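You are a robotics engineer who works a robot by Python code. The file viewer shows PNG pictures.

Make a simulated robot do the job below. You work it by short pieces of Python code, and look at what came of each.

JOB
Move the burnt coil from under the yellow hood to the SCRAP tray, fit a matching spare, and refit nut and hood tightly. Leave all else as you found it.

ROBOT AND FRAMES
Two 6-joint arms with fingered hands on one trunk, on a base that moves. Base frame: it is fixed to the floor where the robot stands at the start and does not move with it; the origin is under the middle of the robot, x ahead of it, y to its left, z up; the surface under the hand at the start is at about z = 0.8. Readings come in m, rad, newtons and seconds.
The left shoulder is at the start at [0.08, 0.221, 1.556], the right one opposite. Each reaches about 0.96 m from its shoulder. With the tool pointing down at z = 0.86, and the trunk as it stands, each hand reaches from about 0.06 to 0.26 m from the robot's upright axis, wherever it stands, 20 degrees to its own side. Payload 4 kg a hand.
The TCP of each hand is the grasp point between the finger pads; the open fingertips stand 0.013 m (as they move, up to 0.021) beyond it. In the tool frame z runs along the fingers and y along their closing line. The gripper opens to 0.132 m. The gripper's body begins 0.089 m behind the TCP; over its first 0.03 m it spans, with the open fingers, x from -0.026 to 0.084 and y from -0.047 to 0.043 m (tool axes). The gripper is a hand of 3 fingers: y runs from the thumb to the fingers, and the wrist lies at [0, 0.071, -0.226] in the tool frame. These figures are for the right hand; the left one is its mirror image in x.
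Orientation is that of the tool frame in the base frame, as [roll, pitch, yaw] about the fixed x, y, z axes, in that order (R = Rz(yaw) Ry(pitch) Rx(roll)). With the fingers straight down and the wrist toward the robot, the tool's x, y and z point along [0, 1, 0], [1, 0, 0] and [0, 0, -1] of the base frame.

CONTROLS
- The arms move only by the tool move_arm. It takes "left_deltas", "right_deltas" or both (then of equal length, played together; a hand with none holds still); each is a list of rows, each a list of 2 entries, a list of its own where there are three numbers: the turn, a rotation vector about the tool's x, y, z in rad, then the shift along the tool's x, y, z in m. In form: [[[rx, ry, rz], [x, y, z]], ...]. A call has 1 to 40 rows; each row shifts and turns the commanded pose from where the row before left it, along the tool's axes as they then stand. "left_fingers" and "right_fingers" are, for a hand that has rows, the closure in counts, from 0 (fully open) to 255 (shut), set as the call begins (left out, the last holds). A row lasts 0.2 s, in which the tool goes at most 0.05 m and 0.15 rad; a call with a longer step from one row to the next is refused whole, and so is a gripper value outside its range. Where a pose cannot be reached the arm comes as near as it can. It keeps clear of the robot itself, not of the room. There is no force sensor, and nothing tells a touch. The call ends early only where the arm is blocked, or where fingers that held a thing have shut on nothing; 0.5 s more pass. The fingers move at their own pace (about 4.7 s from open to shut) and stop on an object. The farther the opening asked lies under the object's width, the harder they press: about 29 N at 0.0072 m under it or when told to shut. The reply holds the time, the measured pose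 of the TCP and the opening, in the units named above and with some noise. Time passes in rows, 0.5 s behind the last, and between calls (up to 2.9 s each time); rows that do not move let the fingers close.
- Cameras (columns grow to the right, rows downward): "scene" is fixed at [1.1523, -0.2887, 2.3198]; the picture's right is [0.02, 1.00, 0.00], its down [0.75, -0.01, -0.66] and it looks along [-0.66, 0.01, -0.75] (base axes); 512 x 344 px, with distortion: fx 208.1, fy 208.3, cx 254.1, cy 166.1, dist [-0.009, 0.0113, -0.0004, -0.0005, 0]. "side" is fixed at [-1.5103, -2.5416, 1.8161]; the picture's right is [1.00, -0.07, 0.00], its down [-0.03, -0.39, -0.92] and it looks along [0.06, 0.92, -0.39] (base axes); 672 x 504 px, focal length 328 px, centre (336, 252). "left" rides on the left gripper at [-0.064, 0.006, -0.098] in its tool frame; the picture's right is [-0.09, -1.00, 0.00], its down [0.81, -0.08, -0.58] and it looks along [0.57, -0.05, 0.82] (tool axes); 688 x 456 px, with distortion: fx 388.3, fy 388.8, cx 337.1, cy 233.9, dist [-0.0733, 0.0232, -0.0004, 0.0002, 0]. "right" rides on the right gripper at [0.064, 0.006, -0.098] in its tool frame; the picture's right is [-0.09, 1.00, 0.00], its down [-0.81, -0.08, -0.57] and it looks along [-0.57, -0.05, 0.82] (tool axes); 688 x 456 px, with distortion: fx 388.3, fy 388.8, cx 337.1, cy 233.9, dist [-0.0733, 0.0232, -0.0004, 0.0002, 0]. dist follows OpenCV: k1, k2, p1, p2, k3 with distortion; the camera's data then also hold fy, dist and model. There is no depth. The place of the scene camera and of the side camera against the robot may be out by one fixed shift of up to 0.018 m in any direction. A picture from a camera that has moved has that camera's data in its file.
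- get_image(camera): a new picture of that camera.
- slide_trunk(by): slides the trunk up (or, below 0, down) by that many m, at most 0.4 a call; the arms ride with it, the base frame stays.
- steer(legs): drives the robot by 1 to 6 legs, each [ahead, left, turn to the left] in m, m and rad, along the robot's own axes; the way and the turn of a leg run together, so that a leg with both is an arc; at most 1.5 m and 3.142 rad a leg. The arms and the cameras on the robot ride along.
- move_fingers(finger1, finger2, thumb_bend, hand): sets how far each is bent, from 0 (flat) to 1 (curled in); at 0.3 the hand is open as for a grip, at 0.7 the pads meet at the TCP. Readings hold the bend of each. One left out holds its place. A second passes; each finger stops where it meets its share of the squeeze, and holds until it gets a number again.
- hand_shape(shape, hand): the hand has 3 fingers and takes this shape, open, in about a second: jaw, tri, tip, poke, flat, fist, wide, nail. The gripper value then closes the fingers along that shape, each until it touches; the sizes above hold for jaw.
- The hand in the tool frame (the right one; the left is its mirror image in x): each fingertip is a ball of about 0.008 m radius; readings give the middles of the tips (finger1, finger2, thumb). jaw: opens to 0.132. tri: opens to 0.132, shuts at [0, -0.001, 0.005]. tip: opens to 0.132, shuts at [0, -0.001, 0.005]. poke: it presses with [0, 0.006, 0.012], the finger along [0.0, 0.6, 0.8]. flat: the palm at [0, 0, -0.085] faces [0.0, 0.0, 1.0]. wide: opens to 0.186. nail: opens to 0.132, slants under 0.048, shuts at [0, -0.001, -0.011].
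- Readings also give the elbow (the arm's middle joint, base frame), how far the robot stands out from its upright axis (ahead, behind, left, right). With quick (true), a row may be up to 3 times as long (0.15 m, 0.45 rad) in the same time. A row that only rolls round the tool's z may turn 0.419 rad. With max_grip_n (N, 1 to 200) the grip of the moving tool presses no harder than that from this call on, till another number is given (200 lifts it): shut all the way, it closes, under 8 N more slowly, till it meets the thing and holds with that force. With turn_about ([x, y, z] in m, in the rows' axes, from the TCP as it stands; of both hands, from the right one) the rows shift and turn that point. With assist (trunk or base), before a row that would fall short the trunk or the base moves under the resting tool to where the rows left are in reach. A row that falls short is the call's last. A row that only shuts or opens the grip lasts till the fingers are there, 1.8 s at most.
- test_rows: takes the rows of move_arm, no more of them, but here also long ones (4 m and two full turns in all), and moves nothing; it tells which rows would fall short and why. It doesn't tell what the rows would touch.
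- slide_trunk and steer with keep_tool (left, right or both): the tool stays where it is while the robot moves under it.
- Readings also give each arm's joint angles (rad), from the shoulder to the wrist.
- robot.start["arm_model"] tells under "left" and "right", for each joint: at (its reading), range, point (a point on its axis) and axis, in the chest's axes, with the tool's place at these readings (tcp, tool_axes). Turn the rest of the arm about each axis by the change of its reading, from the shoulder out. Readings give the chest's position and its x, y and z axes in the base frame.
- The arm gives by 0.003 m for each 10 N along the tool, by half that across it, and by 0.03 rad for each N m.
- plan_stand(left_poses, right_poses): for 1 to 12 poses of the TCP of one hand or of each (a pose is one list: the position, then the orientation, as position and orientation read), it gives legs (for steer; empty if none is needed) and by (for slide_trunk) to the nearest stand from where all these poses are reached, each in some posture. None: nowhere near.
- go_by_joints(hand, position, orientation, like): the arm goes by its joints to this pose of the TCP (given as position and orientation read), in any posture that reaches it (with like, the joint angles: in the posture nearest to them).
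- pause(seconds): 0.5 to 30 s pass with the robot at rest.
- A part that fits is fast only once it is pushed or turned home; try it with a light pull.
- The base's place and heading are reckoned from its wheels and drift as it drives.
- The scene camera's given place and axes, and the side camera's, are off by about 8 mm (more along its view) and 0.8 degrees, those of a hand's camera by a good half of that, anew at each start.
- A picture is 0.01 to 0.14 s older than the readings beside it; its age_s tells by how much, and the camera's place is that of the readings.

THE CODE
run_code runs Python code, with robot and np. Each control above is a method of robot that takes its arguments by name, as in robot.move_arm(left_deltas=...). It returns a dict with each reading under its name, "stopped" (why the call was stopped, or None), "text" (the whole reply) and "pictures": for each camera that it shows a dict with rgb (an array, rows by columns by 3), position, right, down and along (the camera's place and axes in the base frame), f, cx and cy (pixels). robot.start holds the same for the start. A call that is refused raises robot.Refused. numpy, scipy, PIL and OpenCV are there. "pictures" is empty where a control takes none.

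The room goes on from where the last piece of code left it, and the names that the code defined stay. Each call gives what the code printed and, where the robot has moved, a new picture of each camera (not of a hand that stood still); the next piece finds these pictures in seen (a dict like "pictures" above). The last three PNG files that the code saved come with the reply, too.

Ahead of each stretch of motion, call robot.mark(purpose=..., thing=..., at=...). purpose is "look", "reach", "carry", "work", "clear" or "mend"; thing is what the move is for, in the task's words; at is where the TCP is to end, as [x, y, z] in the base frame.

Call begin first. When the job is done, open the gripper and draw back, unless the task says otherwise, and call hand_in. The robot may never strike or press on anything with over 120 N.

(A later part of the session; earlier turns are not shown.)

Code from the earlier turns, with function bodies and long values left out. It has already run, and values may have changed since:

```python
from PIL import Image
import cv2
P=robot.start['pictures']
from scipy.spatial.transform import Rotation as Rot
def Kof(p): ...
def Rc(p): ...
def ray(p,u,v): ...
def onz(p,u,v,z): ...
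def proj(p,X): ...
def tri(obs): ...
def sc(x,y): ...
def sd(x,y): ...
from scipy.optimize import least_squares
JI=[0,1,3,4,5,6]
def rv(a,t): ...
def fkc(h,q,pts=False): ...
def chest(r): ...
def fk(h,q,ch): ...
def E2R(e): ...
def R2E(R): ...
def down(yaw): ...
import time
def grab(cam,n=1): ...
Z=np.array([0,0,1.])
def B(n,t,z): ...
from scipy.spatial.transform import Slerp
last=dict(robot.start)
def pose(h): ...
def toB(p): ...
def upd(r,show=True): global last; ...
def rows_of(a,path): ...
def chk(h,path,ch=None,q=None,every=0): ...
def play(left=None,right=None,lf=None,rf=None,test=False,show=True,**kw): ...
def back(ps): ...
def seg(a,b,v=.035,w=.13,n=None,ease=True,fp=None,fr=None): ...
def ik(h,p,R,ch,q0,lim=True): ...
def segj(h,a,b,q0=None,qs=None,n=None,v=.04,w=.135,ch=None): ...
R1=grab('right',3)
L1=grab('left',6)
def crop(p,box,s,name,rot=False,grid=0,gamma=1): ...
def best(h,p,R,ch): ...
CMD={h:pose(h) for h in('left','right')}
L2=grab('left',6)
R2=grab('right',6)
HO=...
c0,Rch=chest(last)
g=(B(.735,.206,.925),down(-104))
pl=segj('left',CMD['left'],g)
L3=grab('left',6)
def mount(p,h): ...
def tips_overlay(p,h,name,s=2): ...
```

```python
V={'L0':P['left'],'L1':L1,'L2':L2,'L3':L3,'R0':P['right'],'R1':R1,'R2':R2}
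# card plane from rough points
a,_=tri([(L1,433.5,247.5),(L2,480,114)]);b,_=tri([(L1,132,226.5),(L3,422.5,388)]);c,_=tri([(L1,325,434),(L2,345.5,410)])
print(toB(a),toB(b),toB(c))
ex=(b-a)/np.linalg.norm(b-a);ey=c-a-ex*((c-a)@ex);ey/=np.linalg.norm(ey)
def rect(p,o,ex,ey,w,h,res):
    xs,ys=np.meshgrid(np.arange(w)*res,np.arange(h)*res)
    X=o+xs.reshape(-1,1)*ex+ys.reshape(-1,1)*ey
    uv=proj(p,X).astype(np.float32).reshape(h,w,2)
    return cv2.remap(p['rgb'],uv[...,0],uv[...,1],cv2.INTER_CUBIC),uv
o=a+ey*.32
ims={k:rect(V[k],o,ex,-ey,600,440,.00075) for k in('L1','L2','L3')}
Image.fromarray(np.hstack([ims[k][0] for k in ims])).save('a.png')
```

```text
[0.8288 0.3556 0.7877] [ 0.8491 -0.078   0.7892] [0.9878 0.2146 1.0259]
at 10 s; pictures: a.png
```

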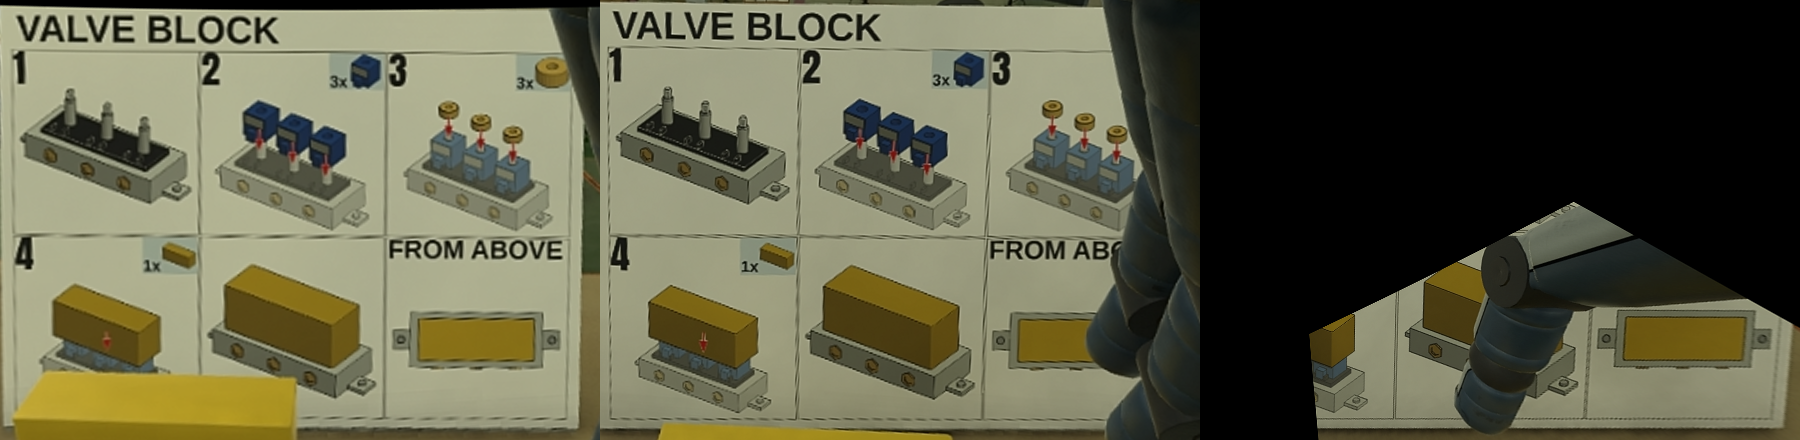

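```python
OBS={}
def add(name,view,u,v,s=.5): OBS.setdefault(name,{})[view]=(float(u),float(v),s)
def match(A,Bm,x,y,r=12,sr=14):
    g=lambda i:cv2.GaussianBlur(i.astype(np.float32),(0,0),1.0)
    t=g(A)[y-r:y+r+1,x-r:x+r+1];w=g(Bm)[max(0,y-r-sr):y+r+sr+1,max(0,x-r-sr):x+r+sr+1]
    if t.shape[:2]!=(2*r+1,2*r+1): return None
    m=cv2.matchTemplate(w,t,cv2.TM_CCOEFF_NORMED);j,i=np.unravel_index(m.argmax(),m.shape)
    if not(0<i<m.shape[1]-1 and 0<j<m.shape[0]-1): return None
    dx=.5*(m[j,i-1]-m[j,i+1])/(m[j,i-1]-2*m[j,i]+m[j,i+1]);dy=.5*(m[j-1,i]-m[j+1,i])/(m[j-1,i]-2*m[j,i]+m[j+1,i])
    return max(0,x-r-sr)+i+r+dx,max(0,y-r-sr)+j+r+dy,m.max()
CARD=(o,ex,-ey)
cardpts=[(69,95),(105,108),(143,122),(53,153),(90,168),(128,183),(184,188),(24,68),(212,68),(360,216),(452,110),(484,122),(516,134),(368,70),(20,255),(178,258),(200,236),(388,236),(75,379),(101,390),(126,402),(163,406),(234,351),(271,366),(308,381),(362,386),(400,338),(417,318),(417,360),(252,266),(357,306),(157,314),(198,417),(386,418),(140,366),(225,324),(139,330),(208,329)]
def cpx(k,x,y): return proj(V[k],CARD[0]+x*.00075*CARD[1]+y*.00075*CARD[2])[0]
for i,(x,y) in enumerate(cardpts):
    for k in('L1','L3'):
        m=match(ims['L2'][0],ims[k][0],x,y)
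        if m and m[2]>.88: add(f'c{i}','L2',*cpx('L2',x,y));add(f'c{i}',k,*cpx(k,*m[:2]))
for i,(x,y) in enumerate([(551,340),(535,319),(535,361)]):
    m=match(ims['L1'][0],ims['L3'][0],x,y)
    if m and m[2]>.85: add(f'd{i}','L1',*cpx('L1',x,y));add(f'd{i}','L3',*cpx('L3',*m[:2]))
print({k:list(v) for k,v in OBS.items()})
for k,oo in HO.items():
    add(k,'L1',*oo[0][1:],s=.8);add(k,'L2',*oo[1][1:],s=1.)
add('tfr','L3',259.5,287,1.5);add('tbr','L3',368.5,294,1.5)
# blue spare: hole, top corners (pl = plug side,+T ; pr plug,-T ; nl, nr)
def z6(X,Y): return 180+X/6-.5,50+Y/6-.5
def z5(X,Y): return 180+X/5-.5,260+Y/5-.5
def z4(X,Y): return 220-X/4-.5,200-Y/4-.5
for nm,r2,l3,l1 in[('bh',(322,562),(229,576),(344.5,194)),('bpl',(111,454),(304,513),(255,148)),('bpr',(412,367),(346,629),(383,149)),('bnl',(244,741),(111,519),(301,246)),('bnr',(526,664),(161,633),None),('gh',(1229,423),(298,849),None),('gpl',(1056,268),(382,812),None),('gpr',(1402,247),(384,893),None),('gnl',(1069,591),(213,798),None),('gnr',(1391,571),(223,882),(846,285))]:
    add(nm,'R2',*z6(*r2));add(nm,'L3',*z5(*l3))
    if l1: add(nm,'L1',*z4(*l1))
add('bnl0','L3',*z5(161,368));add('bnl0','L1',*z4(267,338))
add('tabRf','L2',178.6,19.3,.7);add('tabRf','R2',38.3,58,.7);add('tabRf','L1',263.3,180.5,.7)
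add('tabRb','L2',189,48.3,.7);add('tabRb','R2',20,14.3,.7);add('tabRb','L1',262.8,193.5,.7)
add('bcor','R0',187,138,1.5);add('bcor','R1',433,90,1.5)
crop(V['R0'],(80,100,230,250),6,'a.png',grid=10);crop(V['R1'],(400,60,550,210),6,'b.png',grid=10)
EPOCH={'L0':1,'L1':1,'R0':1,'R1':1}
CAL={'L':np.zeros(6),'R':np.zeros(6)}
def corr(p,c,od=None,nz=None):
    R=Rc(p);u_,_,vt=np.linalg.svd(R);R=u_@vt
    pos=p['position']+R@c[:3];R=R@Rot.from_rotvec(c[3:]).as_matrix()
    if nz is not None: pos=pos+nz[:3];R=Rot.from_rotvec(nz[3:]).as_matrix()@R
    if od is not None: Q=rv(Z,od[2]);pos=Q@pos+[od[0],od[1],0];R=Q@R
    q=dict(p);q['position']=pos;q['right'],q['down'],q['along']=R.T;return q
def pj(p,X):
    Y=(np.atleast_2d(X)-p['position'])@Rc(p);x=Y[:,0]/Y[:,2];y=Y[:,1]/Y[:,2];k1,k2,p1,p2,_=p['dist'];r2=x*x+y*y;f=1+k1*r2+k2*r2*r2
    return np.c_[p['f']*(x*f+2*p1*x*y+p2*(r2+2*x*x))+p['cx'],p['fy']*(y*f+p1*(r2+2*y*y)+2*p2*x*y)+p['cy']]
LEVEL=[['tfr','tfl','tbl','tbr'],['bh','bpl','bpr','bnl','bnr','gh','gpl','gpr','gnl','gnr']]
PTS={}
def BA(verbose=True):
    names=[k for k,v in OBS.items() if len(v)>1];views=sorted({w for k in names for w in OBS[k]});nv=len(views)
    X0=np.array([tri([(corr(V[w],CAL[w[0]]),u,v) for w,(u,v,s) in OBS[k].items()])[0] for k in names])
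    by={w:([i for i,k in enumerate(names) if w in OBS[k]],np.array([OBS[k][w] for k in names if w in OBS[k]])) for w in views}
    def f(x,det=False):
        c={'L':x[:6],'R':x[6:12]};od=x[12:15];nz=x[15:15+6*nv].reshape(-1,6);X=x[15+6*nv:].reshape(-1,3);o=[]
        for j,w in enumerate(views):
            p=corr(V[w],c[w[0]],od if EPOCH.get(w) else None,nz[j]);ii,ob=by[w]
            e=(pj(p,X[ii])-ob[:,:2]);o.append((e/ob[:,2:]).ravel())
            if det: print(w,len(ii),'rms',np.sqrt((e**2).mean()).round(2),'nz',(nz[j]*1000).round(1),[(names[i],ee.round(1)) for i,ee in zip(ii,e) if np.abs(ee).max()>1.5])
        o+=[x[:12]/np.tile([.003]*3+[.005]*3,2),od/[.01,.01,.02],(nz/([.0003]*3+[.001]*3)).ravel()]
        for g in LEVEL:
            z=X[[names.index(k) for k in g if k in names],2]
            if len(z): o.append((z-z.mean())/.0005)
        return np.concatenate(o)
    s=least_squares(f,np.r_[CAL['L'],CAL['R'],np.zeros(3+6*nv),X0.ravel()],loss='soft_l1',f_scale=2,x_scale=.001)
    CAL['L'],CAL['R']=s.x[:6],s.x[6:12];sd_=np.sqrt(np.diag(np.linalg.pinv(s.jac.T@s.jac)))
    PTS.update(dict(zip(names,s.x[15+6*nv:].reshape(-1,3))))
    if verbose: f(s.x,True)
    print('L',(s.x[:6]*1000).round(1),'+-',(sd_[:6]*1000).round(1));print('R',(s.x[6:12]*1000).round(1),'+-',(sd_[6:12]*1000).round(1));print('odo',s.x[12:15])
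BA()
for k in PTS:
    if k[0] not in'cd': print(k,toB(PTS[k]))
ps=[robot.get_image(camera='left')['pictures']['left'] for i in range(6)]
print(np.array([p['position'] for p in ps]),np.array([p['along'] for p in ps]))
```

```text
{'c0': ['L2', 'L1'], 'c1': ['L2', 'L1'], 'c2': ['L2', 'L1'], 'c3': ['L2', 'L1'], 'c4': ['L2', 'L1'], 'c5': ['L2', 'L1'], 'c6': ['L2', 'L1'], 'c7': ['L2', 'L1'], 'c8': ['L2', 'L1'], 'c9': ['L2', 'L1'], 'c10': ['L2', 'L1'], 'c11': ['L2', 'L1'], 'c12': ['L2', 'L1'], 'c13': ['L2', 'L1'], 'c14': ['L2', 'L1'], 'c15': ['L2', 'L1'], 'c17': ['L2', 'L1'], 'c21': ['L2', 'L3'], 'c22': ['L2', 'L1', 'L3'], 'c23': ['L2', 'L1'], 'c24': ['L2', 'L1'], 'c25': ['L2', 'L1', 'L3'], 'c26': ['L2', 'L1', 'L3'], 'c27': ['L2', 'L1'], 'c28': ['L2', 'L1', 'L3'], 'c29': ['L2', 'L1'], 'c30': ['L2', 'L1'], 'c31': ['L2', 'L1'], 'c33': ['L2', 'L1', 'L3'], 'c34': ['L2', 'L3'], 'c35': ['L2', 'L1', 'L3'], 'c36': ['L2', 'L1'], 'c37': ['L2', 'L1', 'L3'], 'd0': ['L1', 'L3'], 'd1': ['L1', 'L3'], 'd2': ['L1', 'L3']}
L1 48 rms 0.22 nz [ 0.   0.   0.2 -0.6 -1.  -0. ] []
L2 41 rms 0.14 nz [-0.   0.  -0.1  0.3  0.5  0.3] []
L3 25 rms 0.25 nz [-0.  -0.  -0.1  0.1 -0.1 -0.3] []
R0 1 rms 0.04 nz [ 0. -0.  0. -0. -0.  0.] []
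R1 1 rms 0.03 nz [-0.  0. -0.  0.  0. -0.] []
R2 12 rms 0.16 nz [ 0.   0.   0.   0.2 -0.2  0. ] []
L [ 1.7  3.2  3.6 -5.5 -2.  -5.3] +- [1.  1.8 1.7 1.9 2.9 2.4]
R [-1.4  0.6 -0.6  1.5 -6.1 -5.1] +- [1.9 1.7 2.  4.6 4.5 3.8]
odo [ 0.0058  0.0051 -0.0013]
tfr [0.7056 0.1353 0.8861]
tfl [0.7045 0.2815 0.886 ]
tbl [0.7567 0.2823 0.8859]
tbr [0.7577 0.1358 0.886 ]
bfr [0.705  0.136  0.8309]
bfl [0.704  0.2811 0.8308]
bh [ 0.665  -0.0153  0.8347]
bpl [0.6778 0.0026 0.8345]
bpr [ 0.6831 -0.0283  0.8345]
bnl [ 0.6468 -0.0025  0.8346]
bnr [ 0.6523 -0.0333  0.8347]
gh [ 0.6709 -0.1042  0.8345]
gpl [ 0.6869 -0.0888  0.8343]
gpr [ 0.6862 -0.1202  0.8343]
gnl [ 0.6555 -0.0881  0.8343]
gnr [ 0.655  -0.1195  0.8345]
bnl0 [ 0.6469 -0.0028  0.8037]
tabRf [0.72   0.1032 0.8039]
tabRb [0.7438 0.1028 0.8028]
bcor [ 0.5725 -0.2052  0.8269]
[[0.7727 0.0867 1.023 ]
 [0.7727 0.0867 1.023 ]
 [0.7727 0.0867 1.023 ]
 [0.7727 0.0867 1.023 ]
 [0.7727 0.0867 1.023 ]
 [0.7727 0.0867 1.023 ]] [[-0.0893 -0.5684 -0.8179]
 [-0.0893 -0.5684 -0.8179]
 [-0.0893 -0.5684 -0.8179]
 [-0.0893 -0.5684 -0.8179]
 [-0.0893 -0.5684 -0.8179]
 [-0.0893 -0.5684 -0.8179]]
at 10 s; pictures: a.png, b.png
```

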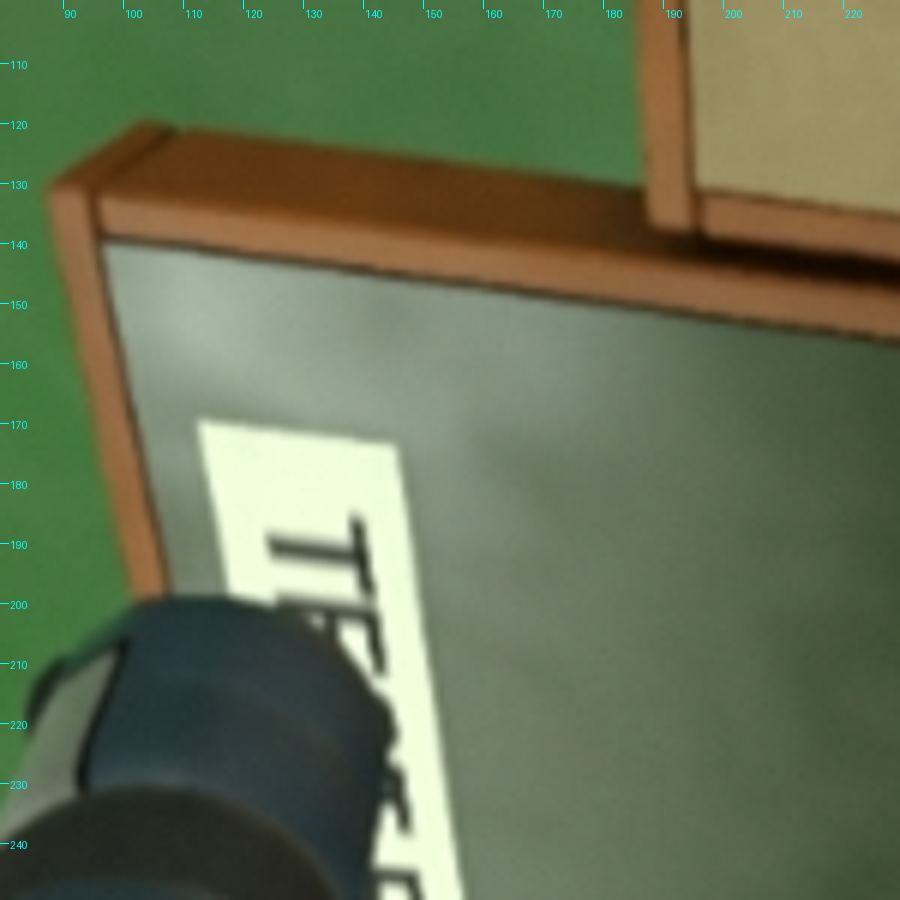

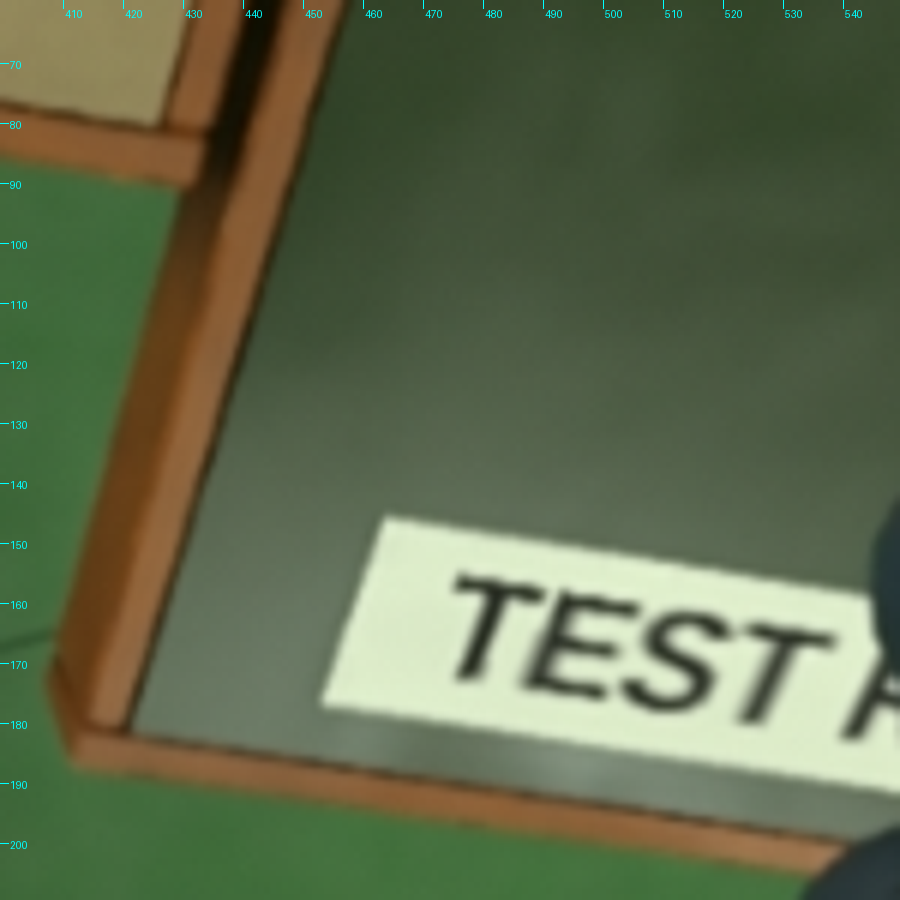

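```python
def zz(b,s): return lambda X,Y:(b[0]+X/s-.5,b[1]+Y/s-.5)
za=zz((80,100),6);zb=zz((400,60),6);del OBS['bcor']
for nm,a_,b_ in[('e1',(697,188),(162,128)),('e2',(199,419),(322,706)),('e3',(398,445),(385,516)),('e4',(92,193),(88,727))]:
    add(nm,'R0',*za(*a_));add(nm,'R1',*zb(*b_))
add('e1','R2',516,219.5,1)
LEVEL.append(['e1','e2','e3'])
BA()
hc=np.mean([PTS[k] for k in('tfr','tfl','tbl','tbr')],0);d=PTS['tfl']+PTS['tbl']-PTS['tfr']-PTS['tbr'];YB=np.degrees(np.arctan2(d[1],d[0]));print(toB(hc),YB,toB(PTS['e1']))
HG=(np.r_[hc[:2],.866],down(YB-180))
pl=seg(CMD['left'],HG,v=.02)
robot.mark(purpose="reach",thing="yellow hood",at=HG[0].tolist())
r=play(pl,lf=120)
V['L4']=grab('left',4);TP={'L4':pose('left')}
r=play([HG]*3,lf=255)
V['L5']=grab('left',4);TP['L5']=pose('left');print(last['left_fingertips'])
```

```text
L1 48 rms 0.25 nz [-0.   0.   0.3 -0.4 -1.  -0.1] []
L2 41 rms 0.17 nz [-0.1 -0.  -0.1  0.   0.6  0.3] []
L3 25 rms 0.26 nz [ 0.  -0.1 -0.2  0.2 -0.2 -0.3] []
R0 4 rms 0.14 nz [ 0.1  0.  -0.1  0.2 -0.3  0. ] []
R1 4 rms 0.15 nz [-0.  -0.1  0.1 -0.2  0.2  0. ] []
R2 13 rms 0.2 nz [ 0.   0.1  0.   0.6 -0.2 -0.1] []
L [ 2.3  3.5  2.3 -5.3 -4.2 -5.5] +- [0.9 1.7 1.5 1.7 2.5 2.3]
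R [ 0.8  1.3 -2.   1.7 -3.2 -1.3] +- [1.3 1.6 1.9 4.5 3.4 3. ]
odo [0.0038 0.0038 0.    ]
[0.7314 0.2084 0.8852] 76.38153268055277 [ 0.5702 -0.212   0.7987]
left B [0.731  0.2093 0.8649] rpy [ 179.9    0.1 -103.6] w 0.0686 bend [0.49, 0.49, 0.49] q [-0.511, 0.236, 0.0, 1.131, -0.463, -0.791, -2.395]
right B [ 0.6821 -0.0814  0.9517] rpy [180.   -0.1 -13.7] w 0.1319 bend [0.3, 0.3, 0.3] q [0.326, 0.15, 0.0, 1.497, 0.682, -1.834, 1.363]
t 11.6 chest [0.2322, 0.1559, 1.5561] base [0.2298, 0.1558, -0.237]
left err mm [-0.4  0.9 -1.1] rot deg [0.11 0.09 0.03]
left B [0.7318 0.2108 0.8664] rpy [ 179.8    0.  -103.6] w 0.0493 bend [0.56, 0.56, 0.54] q [-0.51, 0.237, 0.0, 1.127, -0.461, -0.789, -2.395]
right B [ 0.6822 -0.0814  0.9516] rpy [180.   -0.1 -13.7] w 0.1319 bend [0.3, 0.3, 0.3] q [0.326, 0.148, 0.0, 1.497, 0.682, -1.834, 1.363]
t 13.9 chest [0.2327, 0.1558, 1.5561] base [0.2298, 0.1558, -0.237]
left err mm [0.4 2.4 0.4] rot deg [-0.    0.21  0.03]
[[-0.0125, 0.0324, 0.0052], [0.0121, 0.0322, 0.0052], [-0.0005, -0.0329, 0.003]]
at 14 s; pictures: scene, left, side
```

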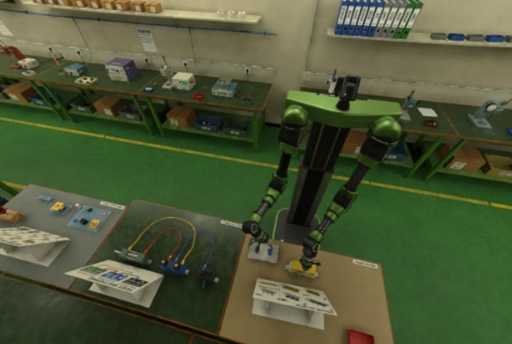

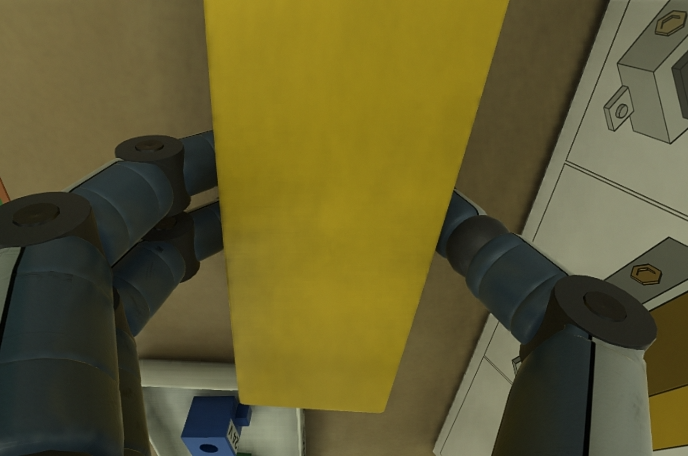

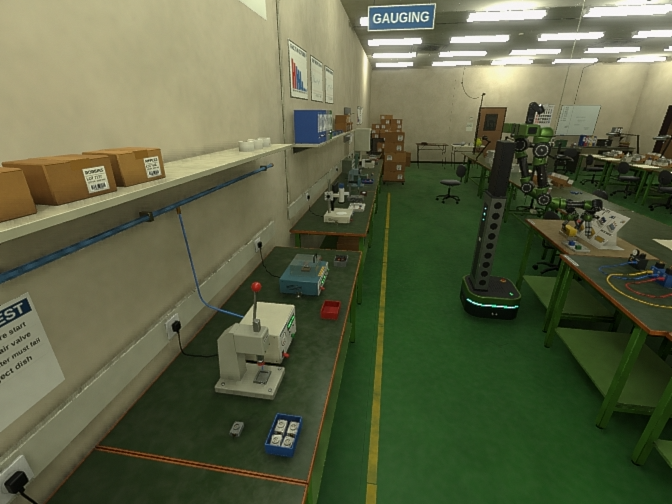

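```python
HSEAT=pose('left');CMD['left']=pose('left')
def up(ps,dz): return (ps[0]+dz*Z,ps[1])
pl=[up(HSEAT,z) for z in(.002,.005,.009,.014,.022,.034,.05,.066,.078)]
robot.mark(purpose="carry",thing="yellow hood",at=B(.69,.44,.836).tolist())
r=play(pl)
V['L6']=grab('left',4);TP['L6']=pose('left');print(last['left_fingertips'])
crop(grab('side',4),(530,180,650,270),8,'a.png');crop(grab('scene',4),(260,220,350,300),10,'b.png',rot=True)
```

```text
left B [0.7309 0.2095 0.9436] rpy [ 179.9    0.  -103.7] w 0.0488 bend [0.56, 0.56, 0.54] q [-0.511, 0.19, 0.0, 1.421, -0.384, -1.012, -2.522]
right B [ 0.6821 -0.0814  0.9516] rpy [180.   -0.1 -13.7] w 0.1319 bend [0.3, 0.3, 0.3] q [0.326, 0.15, 0.0, 1.497, 0.682, -1.834, 1.363]
t 16.2 chest [0.2322, 0.1559, 1.5561] base [0.2298, 0.1558, -0.237]
left err mm [-0.9 -1.3 -0.8] rot deg [ 0.   -0.11 -0.11]
[[-0.0125, 0.0324, 0.0052], [0.0121, 0.0322, 0.0052], [-0.0005, -0.0329, 0.003]]
at 16 s; pictures: scene, left, side, a.png, b.png
```

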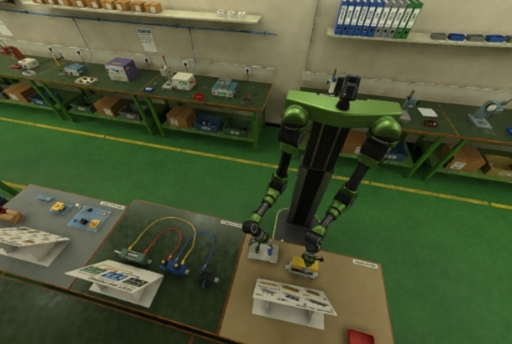

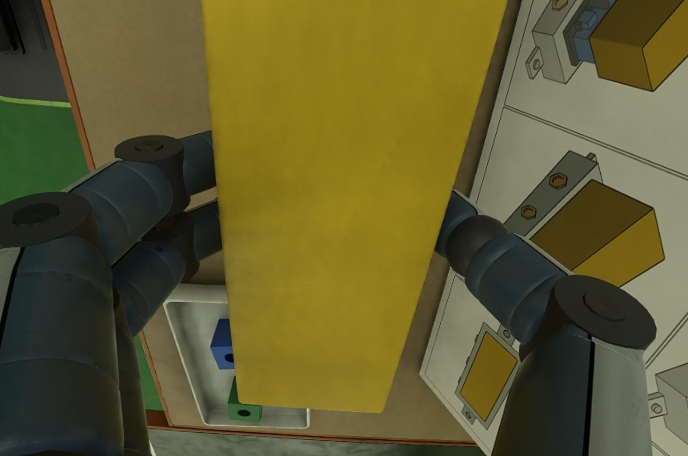

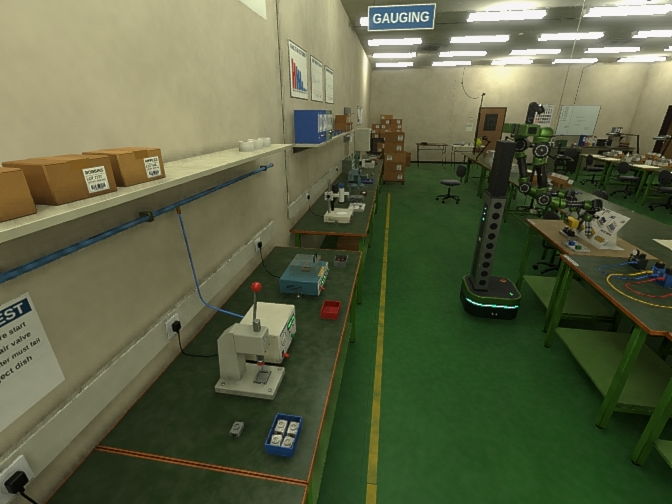

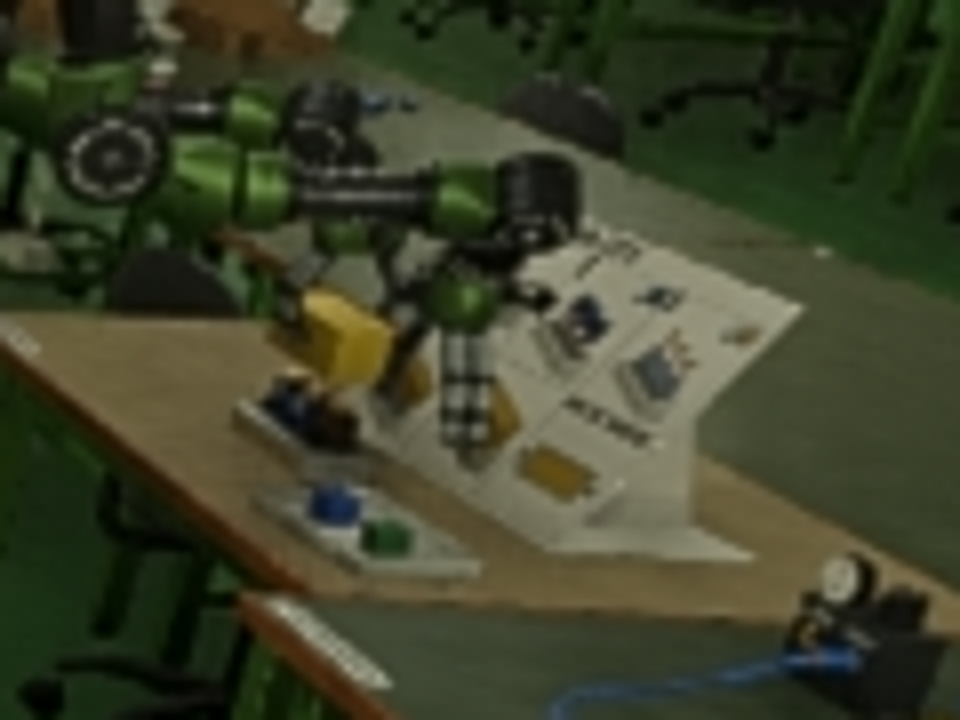

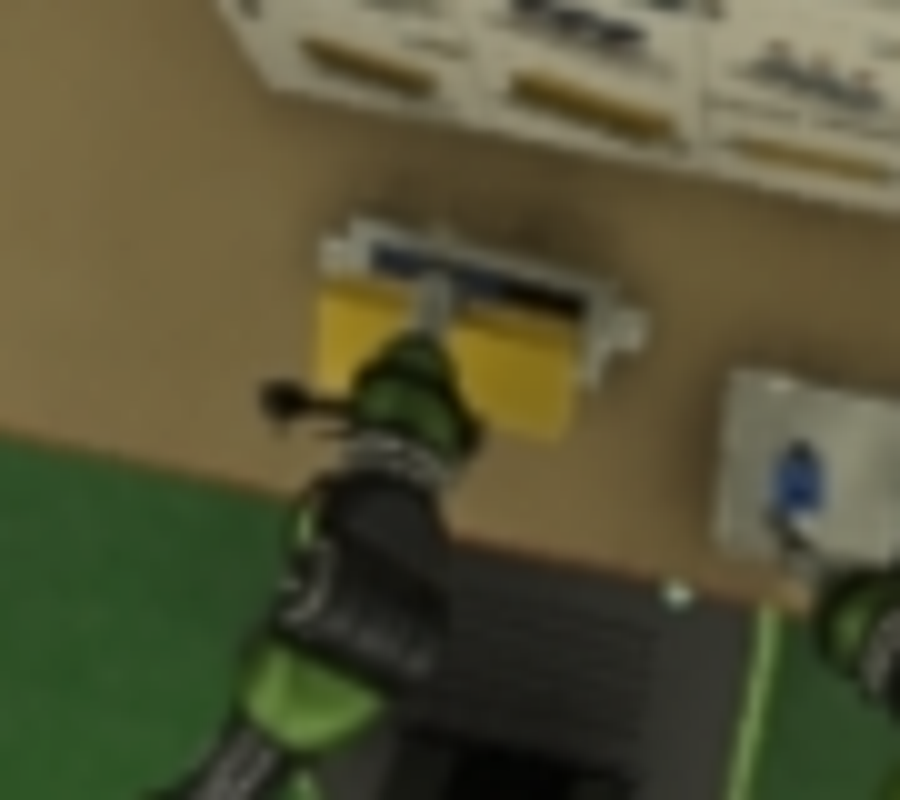

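```python
CMD['left']=up(HG,.078)
def spline(a,pts,v=.035,w=.13,n=None,slow_end=0):
    # smooth path through waypoints (poses)
    from scipy.interpolate import PchipInterpolator as PC
    ps=[a]+list(pts);L=[0]
    for x,y in zip(ps,ps[1:]): L.append(L[-1]+max(np.linalg.norm(y[0]-x[0])/v,Rot.from_matrix(x[1].T@y[1]).magnitude()/w,1e-3))
    n=n or int(np.ceil(L[-1]))+1;wt=np.ones(n)
    if n>3: wt[0]=wt[-1]=.5
    s=np.minimum(np.cumsum(wt)/wt.sum()*L[-1],L[-1]);f=PC(L,toB(np.array([p for p,_ in ps])));sl=Slerp(L,Rot.from_matrix([R for _,R in ps]))
    return [(B(*f(x)),sl(x).as_matrix()) for x in s]
PARK=(B(.70,.43,.8355),down(-92))
pl=spline(CMD['left'],[(B(.712,.37,.938),down(-95)),(B(.70,.428,.885),down(-92)),up(PARK,.012)])+[up(PARK,z) for z in(.005,.002,0)]
Rn=(B(.735,.163,.93),down(-56))
pr=segj('right',CMD['right'],Rn,n=len(pl))
chk('left',pl);chk('right',pr);print(toB(np.array([p for p,_ in pr]))[::2])
robot.mark(purpose="carry",thing="yellow hood",at=PARK[0].tolist())
r=play(pl,pr,rf=165)
V['L7']=grab('left',4);TP['L7']=pose('left');V['R3']=grab('right',6);TP['R3']=pose('right');print(last['left_fingertips'],last['right_fingertips'])
```

```text
left n 12 worst 0.0 qmin [-0.47 -0.02  1.29 -0.37 -1.01 -2.8 ] qmax [-0.04  0.18  1.61 -0.22 -0.65 -2.55] end [-0.04  0.03  1.29 -0.26 -0.65 -2.74]
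right n 12 worst 0.0 qmin [-0.28  0.16  1.4   0.42 -1.79  1.41] qmax [ 0.3   0.17  1.47  0.67 -0.99  2.46] end [-0.28  0.17  1.4   0.42 -0.99  2.46]
[[ 0.6857 -0.0737  0.9492]
 [ 0.7004 -0.0404  0.9418]
 [ 0.7129 -0.0013  0.9362]
 [ 0.723   0.0433  0.9322]
 [ 0.7305  0.0934  0.9298]
 [ 0.7346  0.1485  0.9296]]
left B [0.6985 0.4322 0.8341] rpy [179.6  -0.1 -92.1] w 0.0488 bend [0.56, 0.56, 0.54] q [-0.037, 0.012, 0.0, 1.316, -0.248, -0.663, -2.756]
right B [0.7358 0.164  0.9292] rpy [179.7   0.  -56. ] w 0.0456 bend [0.56, 0.56, 0.56] q [-0.281, 0.157, 0.0, 1.426, 0.408, -1.005, 2.471]
t 19.2 chest [0.2328, 0.1568, 1.555] base [0.2298, 0.1558, -0.237]
left err mm [-1.5  2.2 -1.4] rot deg [-0.2   0.4  -0.07]
right err mm [ 0.8  1.  -0.8] rot deg [-0.2   0.18 -0.04]
[[-0.0125, 0.0324, 0.0052], [0.0121, 0.0322, 0.0052], [-0.0005, -0.0329, 0.003]] [[0.0122, 0.0316, 0.0043], [-0.0122, 0.0312, 0.0055], [0.0001, -0.0316, 0.0048]]
at 19 s; pictures: scene, right, left, side
```

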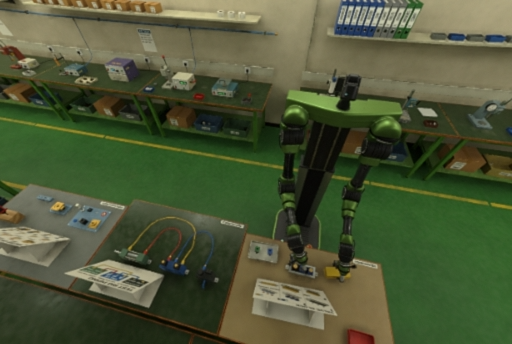

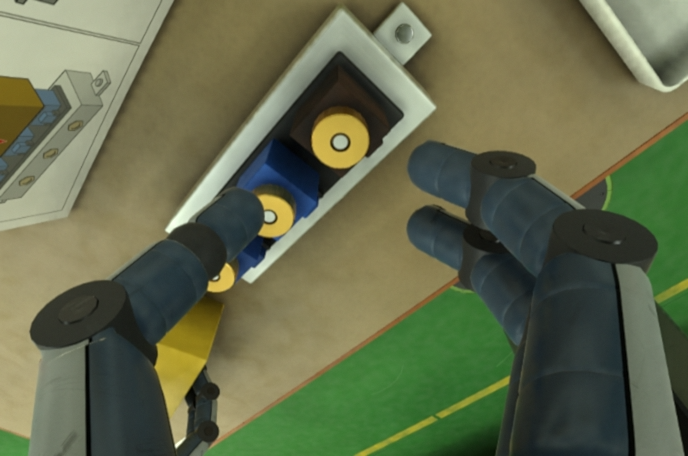

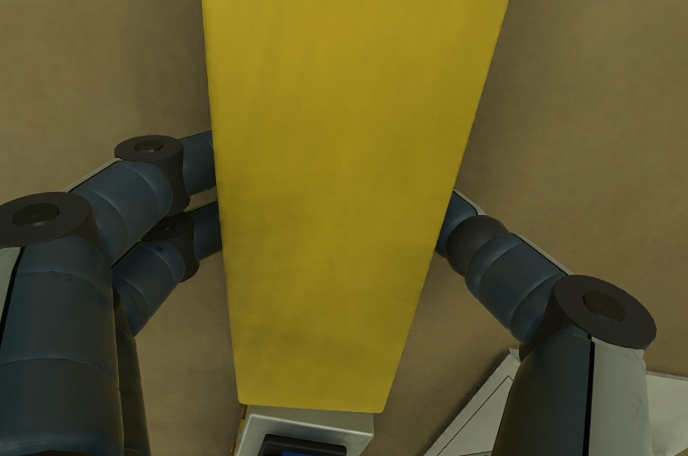

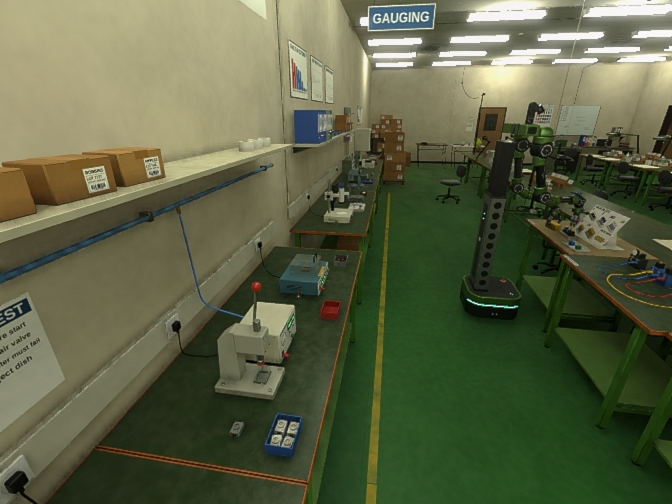

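```python
PARKm=pose('left')
def tilt(yaw,a,h='left'): return down(yaw)@rv([0,1,0],np.radians(a if h=='left' else -a))
Lw=(B(.635,.335,.95),tilt(-73,28));print(toB(Lw[1][:,2]))
pl=[PARK]*3+[up(PARK,.006),up(PARK,.022)]+spline(up(PARK,.022),[up(PARK,.05),Lw])
chk('left',pl)
robot.mark(purpose="clear",thing="yellow hood",at=Lw[0].tolist())
r=play(pl,lf=115)
V['L8']=grab('left',6);TP['L8']=pose('left');V['R3']=grab('right',6);TP['R3']=pose('right')
crop(V['R3'],(160,0,450,300),4,'a.png',grid=10,gamma=.7)
```

```text
[ 0.2418 -0.4024 -0.8829]
left n 12 worst 0.0 qmin [-0.16 -0.32  1.3  -0.26 -0.84 -2.79] qmax [-0.    0.02  1.89 -0.1  -0.66 -2.18] end [-0.16 -0.32  1.89 -0.2  -0.76 -2.18]
left B [0.6329 0.3363 0.9491] rpy [-179.9  -28.   -73. ] w 0.0732 bend [0.48, 0.48, 0.47] q [-0.155, -0.328, 0.0, 1.894, -0.199, -0.752, -2.182]
right B [0.7354 0.1641 0.9296] rpy [179.8  -0.1 -56. ] w 0.0456 bend [0.56, 0.56, 0.56] q [-0.283, 0.155, 0.0, 1.428, 0.408, -1.004, 2.471]
t 23.6 chest [0.2313, 0.1576, 1.5563] base [0.2298, 0.1558, -0.237]
left err mm [-2.1  1.3 -0.9] rot deg [ 0.03 -0.08  0.05]
at 24 s; pictures: scene, left, side, a.png
```

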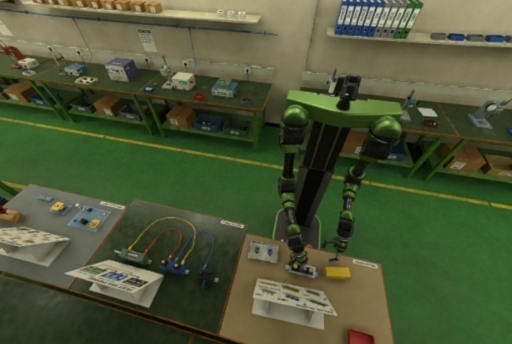

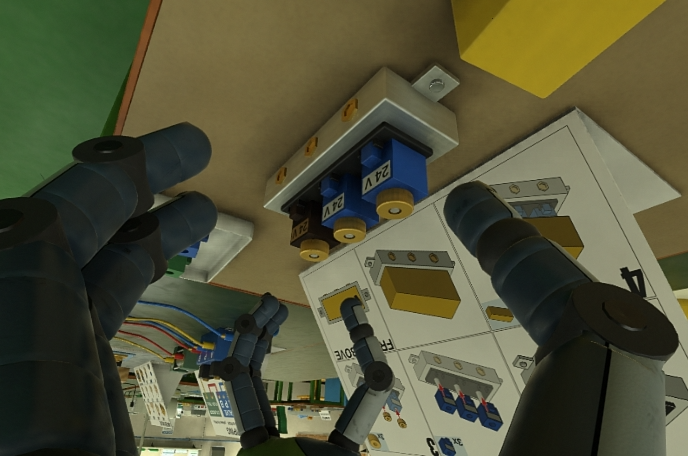

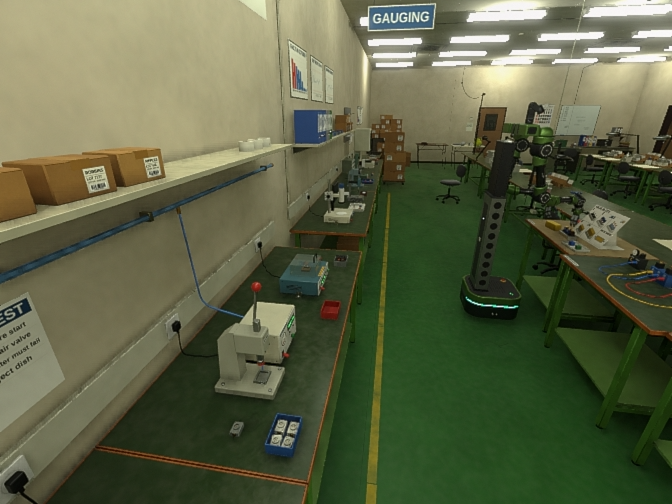

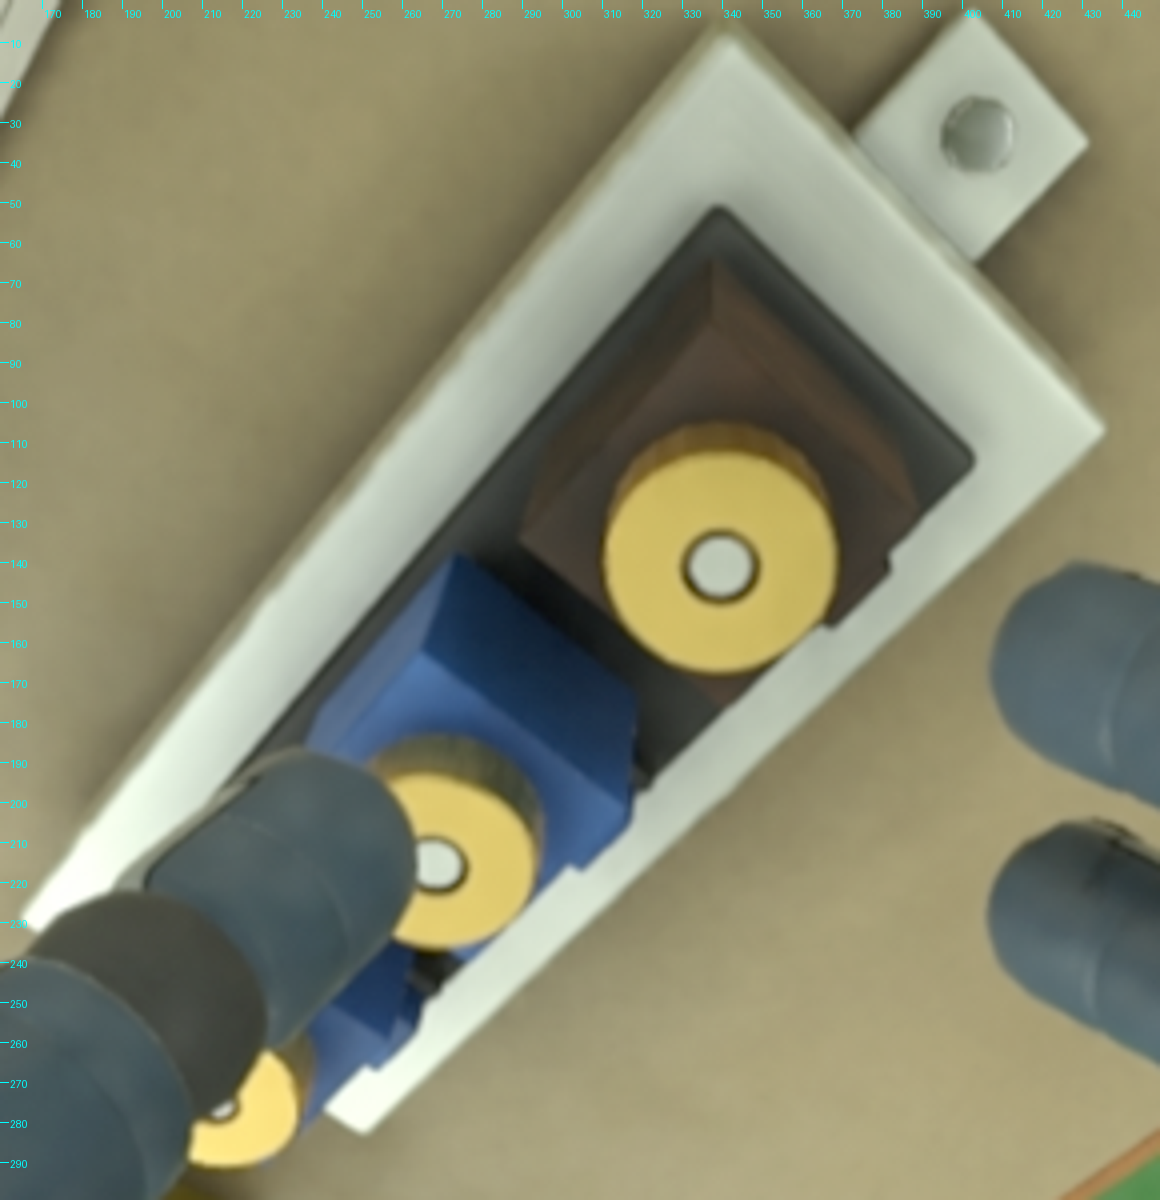

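```python
crop(V['L8'],(255,55,470,275),6,'a.png',grid=10,gamma=.6)
def C(k): return corr(V[k],CAL[k[0]])
# card plane from BA
cp=np.array([PTS[k] for k in PTS if k[0] in 'cd' and k[1].isdigit()]);cm=cp.mean(0);cn=np.linalg.svd(cp-cm)[2][2]
cex=CARD[1]-cn*(CARD[1]@cn);cex/=np.linalg.norm(cex);cey=np.cross(cn,cex);cey*=np.sign(cey@CARD[2]);co=CARD[0]-cn*((CARD[0]-cm)@cn)
REF={}
def cardmatch(k,refs=('L2',),thr=.9):
    im=rect(C(k),co,cex,cey,600,440,.00075)[0];n=0;pk=C(k)
    for rf in refs:
        ref=rect(C(rf),co,cex,cey,600,440,.00075)[0];pr_=C(rf)
        for nm in list(OBS):
            if not(nm[0] in'cd' and nm[1].isdigit()) or rf not in OBS[nm] or k in OBS[nm]: continue
            r_=ray(pr_,*OBS[nm][rf][:2]);X=pr_['position']+r_*((co-pr_['position'])@cn)/(r_@cn)
            if (X-pk['position'])@pk['along']<.05: continue
            x,y=(X-co)@cex/.00075,(X-co)@cey/.00075;xi,yi=int(round(x)),int(round(y))
            m=match(ref,im,xi,yi,sr=8)
            if m and m[2]>thr:
                add(nm,k,*proj(pk,co+(m[0]+x-xi)*.00075*cex+(m[1]+y-yi)*.00075*cey)[0]);n+=1
    print(k,'matches',n)
for i,(x,y) in enumerate(cardpts):
    if f'c{i}' not in OBS: add(f'c{i}','L2',*cpx('L2',x,y))
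for k in('L4','L6','L8','R3'): cardmatch(k,('L2','L3'))
```

```text
L4 matches 4
L6 matches 13
L8 matches 22
R3 matches 5
at 24 s; pictures: a.png
```

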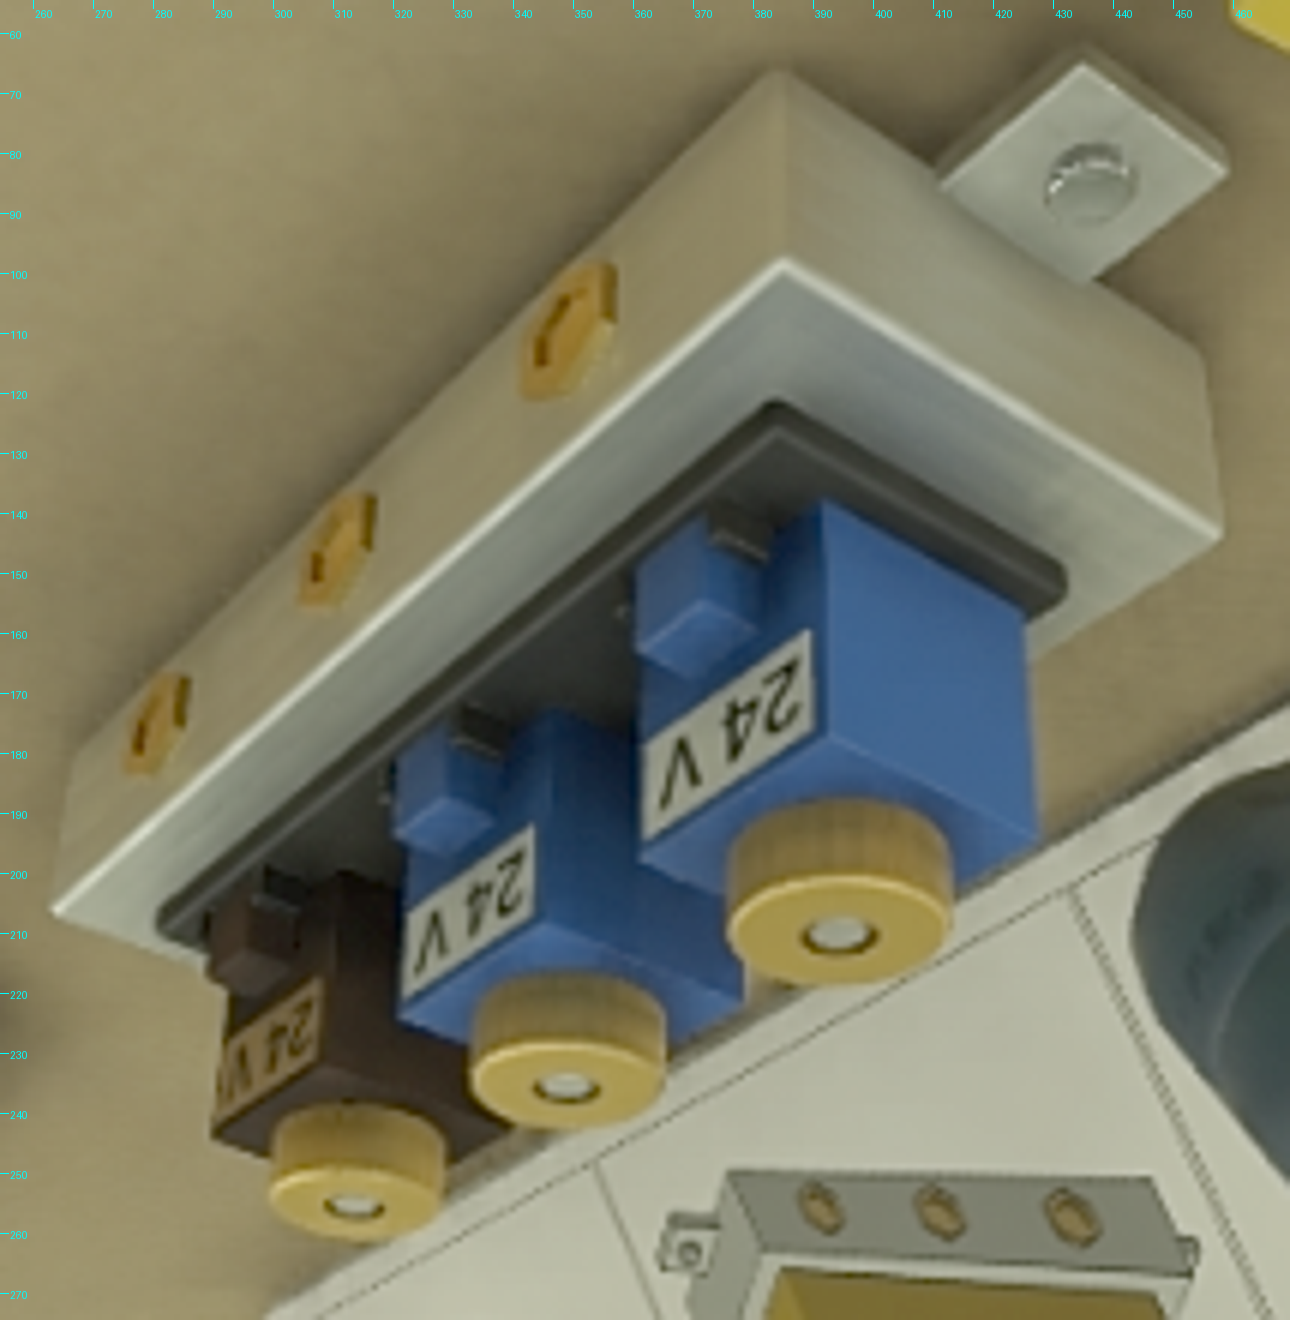

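```python
zl=zz((255,55),6);zr=zz((160,0),4)
for nm,l,r_ in[('n1',(355,1203),(721,566.5)),('n2',(566.5,1085),(435,865)),('n3',(839,933.5),(213,1101)),('kfr',(52,910),(1106,429)),('kfl',(784,262),(364,1134)),('mfl',(545,926),None),('mfr',(398,1020),(632,818)),('mbl',(744,999),None),('mbr',None,(421,650)),('xfl',(331,1068),(725,703)),('xfr',(211,1136),(920,515)),('xbl',(515,1130),(519,539)),('tabLf',(1083,63),None),('tabLb',(1229,169),None),('tabRf',None,(1089,143)),('tabRb',None,(972,6))]:
    s=.3 if nm in('n1','n2') else .8
    if l: add(nm,'L8',*zl(*l),s=s)
    if r_: add(nm,'R3',*zr(*r_),s=s)
z2=zz((170,0),5)
add('tabLf','L2',*z2(1474,22),s=.7);add('tabLb','L2',*z2(1445,172),s=.7);add('kfr','L2',*z2(104,18),s=.8)
LEVEL+= [['n1','n2','n3'],['kfr','kfl','bfr','bfl'],['tabLf','tabLb','tabRf','tabRb'],['xfl','xfr','xbl','mfr']]
t0=time.time();BA();print(time.time()-t0)
for k in PTS:
    if not(k[0] in'cd'): print(k,toB(PTS[k]))
zn=PTS['n1'][2]
a_=onz(C('R3'),*zr(604,560),zn);b_=onz(C('R3'),*zr(838,560),zn);print('nut dia',np.linalg.norm(a_-b_))
a_=onz(C('R3'),*zr(682,566),zn);b_=onz(C('R3'),*zr(760,566),zn);print('hole',np.linalg.norm(a_-b_))
a_=onz(C('R3'),*zr(689,566),zn);b_=onz(C('R3'),*zr(753,566),zn);print('stud top',np.linalg.norm(a_-b_))
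tips_overlay(C('L8'),'left','a.png');tips_overlay(C('R3'),'right','b.png');tips_overlay(C('L8'),'right','c.png',s=6)
Image.open('c.png').crop((1200,1300,2500,2400)).save('c.png')
```

```text
L1 48 rms 0.28 nz [-0.   0.   0.3 -0.5 -1.8 -0.1] []
L2 48 rms 0.19 nz [-0.1 -0.   0.1 -0.4  0.1  0.4] []
L3 25 rms 0.26 nz [-0.1  0.1 -0.4  0.9  0.6 -0.1] []
L4 4 rms 0.2 nz [-0.3 -0.2 -0.   0.   0.4 -0.8] []
L6 13 rms 0.29 nz [ 0.3 -0.1  0.4 -1.2 -0.9 -0.3] []
L8 33 rms 0.24 nz [ 0.2  0.  -0.4  1.7  0.4  0.9] []
R0 4 rms 0.15 nz [ 0.1 -0.  -0.1  0.  -0.4  0.2] []
R1 4 rms 0.15 nz [-0.1  0.   0.1 -0.   0.3 -0.1] []
R2 13 rms 0.27 nz [ 0.2  0.1  0.   0.8 -0.6 -0.1] []
R3 16 rms 0.18 nz [-0.1 -0.   0.  -0.1  0.3  0. ] []
L [ 2.2  4.1  1.  -5.7 -1.9 -5.7] +- [0.6 1.  1.  1.3 1.8 1.7]
R [ 1.3  1.4 -3.   0.8 -2.5 -3.3] +- [0.8 1.2 1.2 4.  2.7 1.9]
odo [0.003  0.0028 0.0008]
3.415186643600464
tfr [0.7055 0.1345 0.8863]
tfl [0.7043 0.2825 0.8861]
tbl [0.7571 0.2833 0.886 ]
tbr [0.7583 0.1351 0.8862]
bfr [0.7064 0.1348 0.8279]
bfl [0.7052 0.2828 0.8279]
bh [ 0.6643 -0.018   0.8345]
bpl [0.6773 0.0002 0.8343]
bpr [ 0.6827 -0.031   0.8343]
bnl [ 0.646  -0.005   0.8344]
bnr [ 0.6515 -0.0361  0.8345]
gh [ 0.6704 -0.1078  0.8343]
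gpl [ 0.6865 -0.0922  0.8342]
gpr [ 0.6858 -0.1241  0.8341]
gnl [ 0.6547 -0.0915  0.8342]
gnr [ 0.6543 -0.1233  0.8344]
bnl0 [ 0.646  -0.0053  0.8032]
tabRf [0.7201 0.102  0.8028]
tabRb [0.7439 0.1016 0.8023]
bcor [ 0.5725 -0.2052  0.8269]
e1 [ 0.5699 -0.2134  0.7981]
e2 [ 0.5075 -0.2514  0.7982]
e3 [ 0.532  -0.2511  0.7983]
e4 [ 0.5    -0.2238  0.7984]
n1 [0.7355 0.1587 0.877 ]
n2 [0.7352 0.2087 0.877 ]
n3 [0.7349 0.2585 0.8771]
kfr [0.6978 0.1242 0.8276]
kfl [0.697  0.2925 0.8276]
mfr [0.7188 0.1929 0.8666]
xfl [0.7207 0.1739 0.8662]
xfr [0.7204 0.1425 0.866 ]
xbl [0.7513 0.1746 0.8662]
tabLf [0.7189 0.3154 0.8026]
tabLb [0.742  0.3159 0.8026]
nut dia 0.02446264803523872
hole 0.008169633302543168
stud top 0.006703203333686372
at 24 s; pictures: a.png, b.png, c.png
```

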